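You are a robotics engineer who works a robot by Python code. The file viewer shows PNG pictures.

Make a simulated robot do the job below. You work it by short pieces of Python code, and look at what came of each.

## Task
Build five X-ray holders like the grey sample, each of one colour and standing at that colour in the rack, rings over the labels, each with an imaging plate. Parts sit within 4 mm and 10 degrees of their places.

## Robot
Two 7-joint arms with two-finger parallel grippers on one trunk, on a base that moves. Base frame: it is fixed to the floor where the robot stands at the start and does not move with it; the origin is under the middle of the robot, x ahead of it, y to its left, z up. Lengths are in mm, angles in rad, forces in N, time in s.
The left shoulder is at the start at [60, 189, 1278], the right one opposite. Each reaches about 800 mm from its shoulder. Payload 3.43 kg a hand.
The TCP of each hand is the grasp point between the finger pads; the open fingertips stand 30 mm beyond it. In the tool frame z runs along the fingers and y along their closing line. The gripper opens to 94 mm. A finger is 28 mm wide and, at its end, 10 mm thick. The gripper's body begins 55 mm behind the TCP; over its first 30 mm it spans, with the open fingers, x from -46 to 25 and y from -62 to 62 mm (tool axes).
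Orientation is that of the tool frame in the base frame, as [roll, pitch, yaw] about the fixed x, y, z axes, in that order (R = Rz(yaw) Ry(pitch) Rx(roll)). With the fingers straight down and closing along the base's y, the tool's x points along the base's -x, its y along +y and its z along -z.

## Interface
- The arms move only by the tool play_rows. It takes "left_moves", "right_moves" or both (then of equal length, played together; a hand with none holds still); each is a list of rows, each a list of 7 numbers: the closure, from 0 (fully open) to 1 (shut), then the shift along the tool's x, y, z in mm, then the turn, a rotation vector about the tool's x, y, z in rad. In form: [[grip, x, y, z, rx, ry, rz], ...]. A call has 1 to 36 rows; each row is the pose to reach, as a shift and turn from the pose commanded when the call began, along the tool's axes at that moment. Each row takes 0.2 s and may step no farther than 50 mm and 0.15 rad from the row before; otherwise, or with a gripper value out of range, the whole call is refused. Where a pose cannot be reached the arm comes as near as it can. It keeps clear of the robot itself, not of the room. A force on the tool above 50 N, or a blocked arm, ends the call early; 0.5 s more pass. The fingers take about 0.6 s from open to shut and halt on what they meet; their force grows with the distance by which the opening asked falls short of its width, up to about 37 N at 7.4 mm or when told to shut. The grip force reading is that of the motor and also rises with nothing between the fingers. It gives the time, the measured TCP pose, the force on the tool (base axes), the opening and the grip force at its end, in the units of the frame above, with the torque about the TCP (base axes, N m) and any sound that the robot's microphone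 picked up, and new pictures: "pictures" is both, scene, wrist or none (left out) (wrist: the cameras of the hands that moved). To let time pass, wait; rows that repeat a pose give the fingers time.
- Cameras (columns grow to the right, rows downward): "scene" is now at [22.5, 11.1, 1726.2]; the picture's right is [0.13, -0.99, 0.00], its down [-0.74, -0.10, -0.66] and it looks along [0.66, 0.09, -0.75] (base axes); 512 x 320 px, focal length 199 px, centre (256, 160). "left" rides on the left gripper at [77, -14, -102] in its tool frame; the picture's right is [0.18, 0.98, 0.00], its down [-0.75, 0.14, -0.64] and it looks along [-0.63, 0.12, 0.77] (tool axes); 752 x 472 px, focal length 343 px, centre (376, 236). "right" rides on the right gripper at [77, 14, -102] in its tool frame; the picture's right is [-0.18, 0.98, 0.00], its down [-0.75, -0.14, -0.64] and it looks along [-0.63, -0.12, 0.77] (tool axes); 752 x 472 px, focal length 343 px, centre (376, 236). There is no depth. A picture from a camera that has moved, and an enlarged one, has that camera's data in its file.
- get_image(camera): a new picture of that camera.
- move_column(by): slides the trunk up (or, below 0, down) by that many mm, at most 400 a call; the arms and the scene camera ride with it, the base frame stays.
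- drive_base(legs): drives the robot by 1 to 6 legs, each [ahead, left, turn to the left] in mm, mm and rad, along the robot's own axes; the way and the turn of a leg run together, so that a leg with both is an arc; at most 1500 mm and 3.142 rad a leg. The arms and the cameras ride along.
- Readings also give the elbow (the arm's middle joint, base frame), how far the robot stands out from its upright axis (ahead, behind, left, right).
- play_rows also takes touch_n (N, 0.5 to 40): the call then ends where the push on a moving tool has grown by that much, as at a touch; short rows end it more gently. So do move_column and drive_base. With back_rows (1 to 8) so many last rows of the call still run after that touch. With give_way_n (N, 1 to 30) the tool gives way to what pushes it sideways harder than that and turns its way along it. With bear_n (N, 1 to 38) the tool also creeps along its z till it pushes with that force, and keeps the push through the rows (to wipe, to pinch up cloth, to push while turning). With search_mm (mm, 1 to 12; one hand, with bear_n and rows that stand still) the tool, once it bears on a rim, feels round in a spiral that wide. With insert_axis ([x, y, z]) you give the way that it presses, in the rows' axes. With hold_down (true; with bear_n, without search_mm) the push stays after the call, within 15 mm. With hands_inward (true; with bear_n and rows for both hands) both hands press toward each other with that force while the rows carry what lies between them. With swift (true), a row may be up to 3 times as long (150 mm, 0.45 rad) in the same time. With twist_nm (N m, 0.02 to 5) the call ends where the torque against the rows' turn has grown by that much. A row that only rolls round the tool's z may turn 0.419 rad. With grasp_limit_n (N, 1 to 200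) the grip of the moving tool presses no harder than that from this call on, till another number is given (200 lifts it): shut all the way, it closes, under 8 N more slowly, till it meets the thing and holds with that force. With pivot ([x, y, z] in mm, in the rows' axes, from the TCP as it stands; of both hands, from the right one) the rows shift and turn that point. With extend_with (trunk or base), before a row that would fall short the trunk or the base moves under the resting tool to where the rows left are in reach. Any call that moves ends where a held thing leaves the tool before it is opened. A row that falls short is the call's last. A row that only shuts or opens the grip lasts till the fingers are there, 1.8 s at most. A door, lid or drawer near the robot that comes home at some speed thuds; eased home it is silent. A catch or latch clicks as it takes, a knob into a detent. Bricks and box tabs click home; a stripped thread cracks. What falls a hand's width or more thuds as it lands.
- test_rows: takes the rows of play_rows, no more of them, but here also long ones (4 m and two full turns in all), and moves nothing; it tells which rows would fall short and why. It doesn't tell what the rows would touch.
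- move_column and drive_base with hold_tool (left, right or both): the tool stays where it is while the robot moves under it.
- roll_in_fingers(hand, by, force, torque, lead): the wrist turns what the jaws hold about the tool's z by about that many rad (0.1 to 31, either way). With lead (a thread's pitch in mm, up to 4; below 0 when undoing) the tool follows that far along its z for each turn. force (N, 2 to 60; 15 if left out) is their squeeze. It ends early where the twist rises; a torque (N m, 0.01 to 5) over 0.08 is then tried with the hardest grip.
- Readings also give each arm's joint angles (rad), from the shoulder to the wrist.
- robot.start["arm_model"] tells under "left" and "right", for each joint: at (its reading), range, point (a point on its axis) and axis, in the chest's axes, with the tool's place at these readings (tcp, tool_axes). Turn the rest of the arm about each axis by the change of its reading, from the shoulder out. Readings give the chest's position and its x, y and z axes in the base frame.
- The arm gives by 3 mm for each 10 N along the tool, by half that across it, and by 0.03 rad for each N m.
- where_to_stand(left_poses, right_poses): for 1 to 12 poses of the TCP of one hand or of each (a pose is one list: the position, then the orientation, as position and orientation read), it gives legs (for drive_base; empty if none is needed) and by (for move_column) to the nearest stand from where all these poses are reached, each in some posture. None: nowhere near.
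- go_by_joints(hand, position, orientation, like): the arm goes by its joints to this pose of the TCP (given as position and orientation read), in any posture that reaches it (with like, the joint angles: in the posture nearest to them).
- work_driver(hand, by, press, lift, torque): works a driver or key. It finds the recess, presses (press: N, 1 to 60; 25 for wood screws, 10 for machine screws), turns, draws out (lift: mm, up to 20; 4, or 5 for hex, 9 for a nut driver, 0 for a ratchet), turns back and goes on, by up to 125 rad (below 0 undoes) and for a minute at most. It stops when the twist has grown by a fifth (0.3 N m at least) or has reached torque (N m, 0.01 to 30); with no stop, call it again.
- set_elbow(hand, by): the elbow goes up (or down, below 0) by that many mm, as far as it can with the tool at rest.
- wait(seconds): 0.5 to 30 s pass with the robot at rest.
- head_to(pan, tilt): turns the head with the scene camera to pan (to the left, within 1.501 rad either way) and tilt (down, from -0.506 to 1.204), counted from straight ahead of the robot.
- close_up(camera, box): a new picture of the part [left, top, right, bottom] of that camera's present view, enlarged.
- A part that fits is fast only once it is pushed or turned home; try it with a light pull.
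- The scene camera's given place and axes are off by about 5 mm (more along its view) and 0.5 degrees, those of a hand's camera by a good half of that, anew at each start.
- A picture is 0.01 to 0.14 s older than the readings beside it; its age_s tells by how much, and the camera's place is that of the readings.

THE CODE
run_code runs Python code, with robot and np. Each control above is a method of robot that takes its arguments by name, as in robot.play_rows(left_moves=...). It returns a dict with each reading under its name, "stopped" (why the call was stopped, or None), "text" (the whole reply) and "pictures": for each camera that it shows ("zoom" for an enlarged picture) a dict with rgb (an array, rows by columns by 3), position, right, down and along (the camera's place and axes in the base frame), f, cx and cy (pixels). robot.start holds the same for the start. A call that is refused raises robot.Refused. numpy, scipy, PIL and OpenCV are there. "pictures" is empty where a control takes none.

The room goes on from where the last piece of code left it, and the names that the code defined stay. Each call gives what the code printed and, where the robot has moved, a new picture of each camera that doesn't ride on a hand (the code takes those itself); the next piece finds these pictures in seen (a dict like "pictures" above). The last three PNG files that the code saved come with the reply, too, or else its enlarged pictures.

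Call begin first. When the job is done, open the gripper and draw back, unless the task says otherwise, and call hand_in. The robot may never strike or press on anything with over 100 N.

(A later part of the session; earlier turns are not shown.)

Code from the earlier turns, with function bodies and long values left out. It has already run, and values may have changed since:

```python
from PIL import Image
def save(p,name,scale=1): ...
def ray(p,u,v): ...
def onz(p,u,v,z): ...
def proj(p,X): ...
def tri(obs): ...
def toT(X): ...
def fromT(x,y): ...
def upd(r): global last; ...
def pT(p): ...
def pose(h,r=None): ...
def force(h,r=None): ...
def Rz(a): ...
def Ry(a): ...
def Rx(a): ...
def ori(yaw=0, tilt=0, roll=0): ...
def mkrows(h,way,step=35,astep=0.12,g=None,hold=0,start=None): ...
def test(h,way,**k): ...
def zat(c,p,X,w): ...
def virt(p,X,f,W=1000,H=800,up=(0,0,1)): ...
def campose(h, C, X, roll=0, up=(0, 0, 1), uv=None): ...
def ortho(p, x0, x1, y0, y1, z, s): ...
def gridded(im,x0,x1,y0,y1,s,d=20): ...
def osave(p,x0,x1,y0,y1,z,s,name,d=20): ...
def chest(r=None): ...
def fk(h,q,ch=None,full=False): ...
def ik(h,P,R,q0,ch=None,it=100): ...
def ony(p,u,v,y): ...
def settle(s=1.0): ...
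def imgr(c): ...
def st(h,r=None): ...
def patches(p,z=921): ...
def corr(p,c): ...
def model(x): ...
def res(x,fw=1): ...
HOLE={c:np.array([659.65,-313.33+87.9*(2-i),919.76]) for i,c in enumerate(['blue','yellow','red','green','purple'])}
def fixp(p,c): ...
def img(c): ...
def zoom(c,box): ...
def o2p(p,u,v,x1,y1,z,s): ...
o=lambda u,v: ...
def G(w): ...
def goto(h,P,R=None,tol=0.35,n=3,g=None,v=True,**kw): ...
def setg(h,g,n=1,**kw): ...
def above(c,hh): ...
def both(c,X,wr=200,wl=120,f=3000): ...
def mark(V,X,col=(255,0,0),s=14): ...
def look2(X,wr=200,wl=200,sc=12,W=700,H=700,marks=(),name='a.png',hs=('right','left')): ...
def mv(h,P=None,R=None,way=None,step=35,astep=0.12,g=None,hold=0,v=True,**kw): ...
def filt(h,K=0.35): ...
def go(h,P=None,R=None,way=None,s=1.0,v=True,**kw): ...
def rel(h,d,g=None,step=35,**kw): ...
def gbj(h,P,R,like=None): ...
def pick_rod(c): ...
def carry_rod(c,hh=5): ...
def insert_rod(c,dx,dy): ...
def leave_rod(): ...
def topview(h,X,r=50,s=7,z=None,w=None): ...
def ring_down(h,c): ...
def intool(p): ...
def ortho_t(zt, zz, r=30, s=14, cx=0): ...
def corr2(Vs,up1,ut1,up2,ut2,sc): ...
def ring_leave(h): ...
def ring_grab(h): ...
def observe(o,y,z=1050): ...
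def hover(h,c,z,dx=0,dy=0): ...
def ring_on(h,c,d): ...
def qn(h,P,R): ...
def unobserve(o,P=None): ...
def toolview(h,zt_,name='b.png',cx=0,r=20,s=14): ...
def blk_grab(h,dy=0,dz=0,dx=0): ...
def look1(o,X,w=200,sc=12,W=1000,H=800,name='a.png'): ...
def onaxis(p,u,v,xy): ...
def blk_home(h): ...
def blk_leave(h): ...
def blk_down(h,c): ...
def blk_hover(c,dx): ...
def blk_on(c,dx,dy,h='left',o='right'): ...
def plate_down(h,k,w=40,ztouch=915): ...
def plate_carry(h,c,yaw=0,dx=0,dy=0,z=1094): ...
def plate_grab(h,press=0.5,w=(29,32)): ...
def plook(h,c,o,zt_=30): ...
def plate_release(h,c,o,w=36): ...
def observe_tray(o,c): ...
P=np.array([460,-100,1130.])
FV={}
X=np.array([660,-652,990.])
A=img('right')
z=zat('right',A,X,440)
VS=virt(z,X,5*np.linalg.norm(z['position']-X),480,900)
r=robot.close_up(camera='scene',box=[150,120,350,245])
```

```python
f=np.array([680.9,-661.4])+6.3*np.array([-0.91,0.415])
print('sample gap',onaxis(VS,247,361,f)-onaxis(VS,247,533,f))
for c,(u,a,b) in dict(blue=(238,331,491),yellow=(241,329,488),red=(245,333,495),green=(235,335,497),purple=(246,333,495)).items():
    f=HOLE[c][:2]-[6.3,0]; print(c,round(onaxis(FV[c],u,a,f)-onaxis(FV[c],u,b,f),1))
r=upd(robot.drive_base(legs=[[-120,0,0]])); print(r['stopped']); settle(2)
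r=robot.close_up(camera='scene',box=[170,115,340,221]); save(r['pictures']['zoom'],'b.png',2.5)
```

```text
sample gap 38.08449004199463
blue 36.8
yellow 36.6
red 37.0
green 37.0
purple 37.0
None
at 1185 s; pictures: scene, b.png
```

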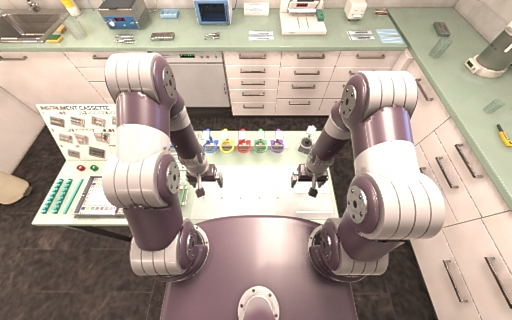

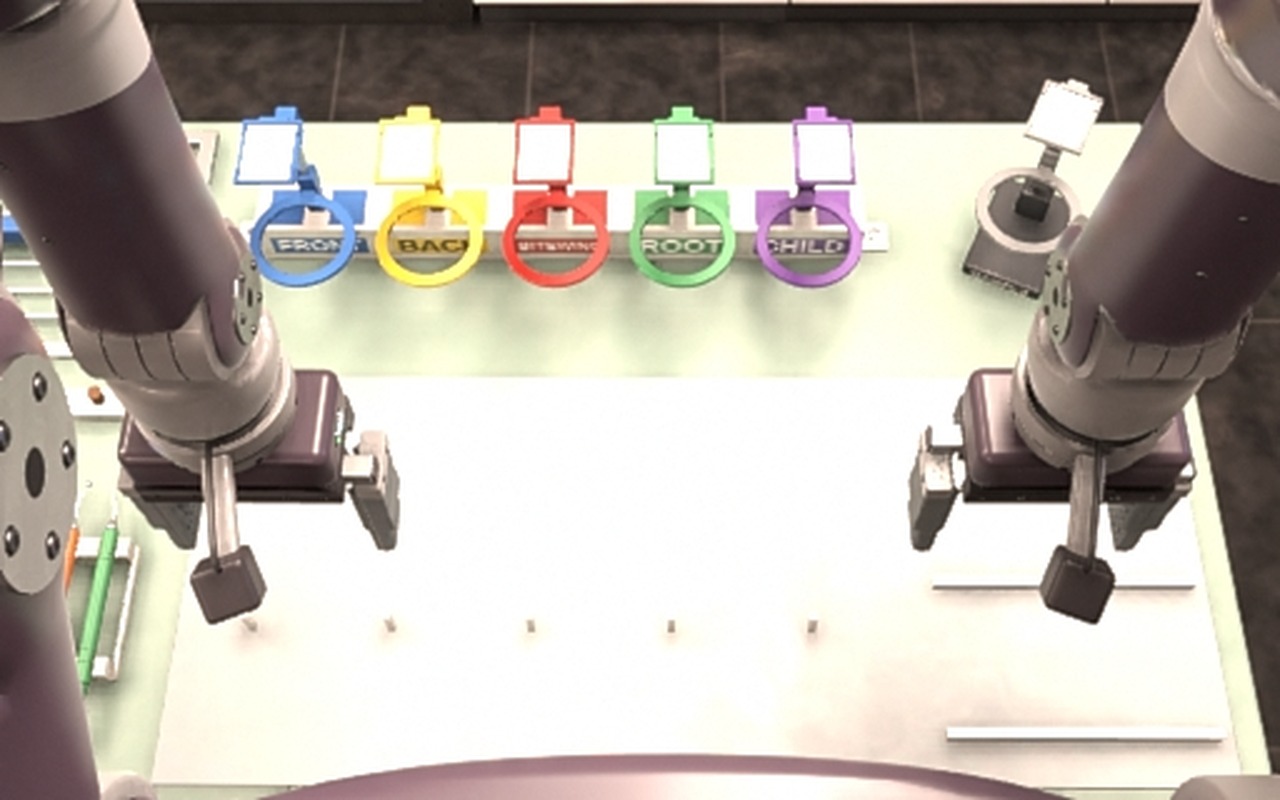

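Request:
hand_in()

```text
Handed in.
```

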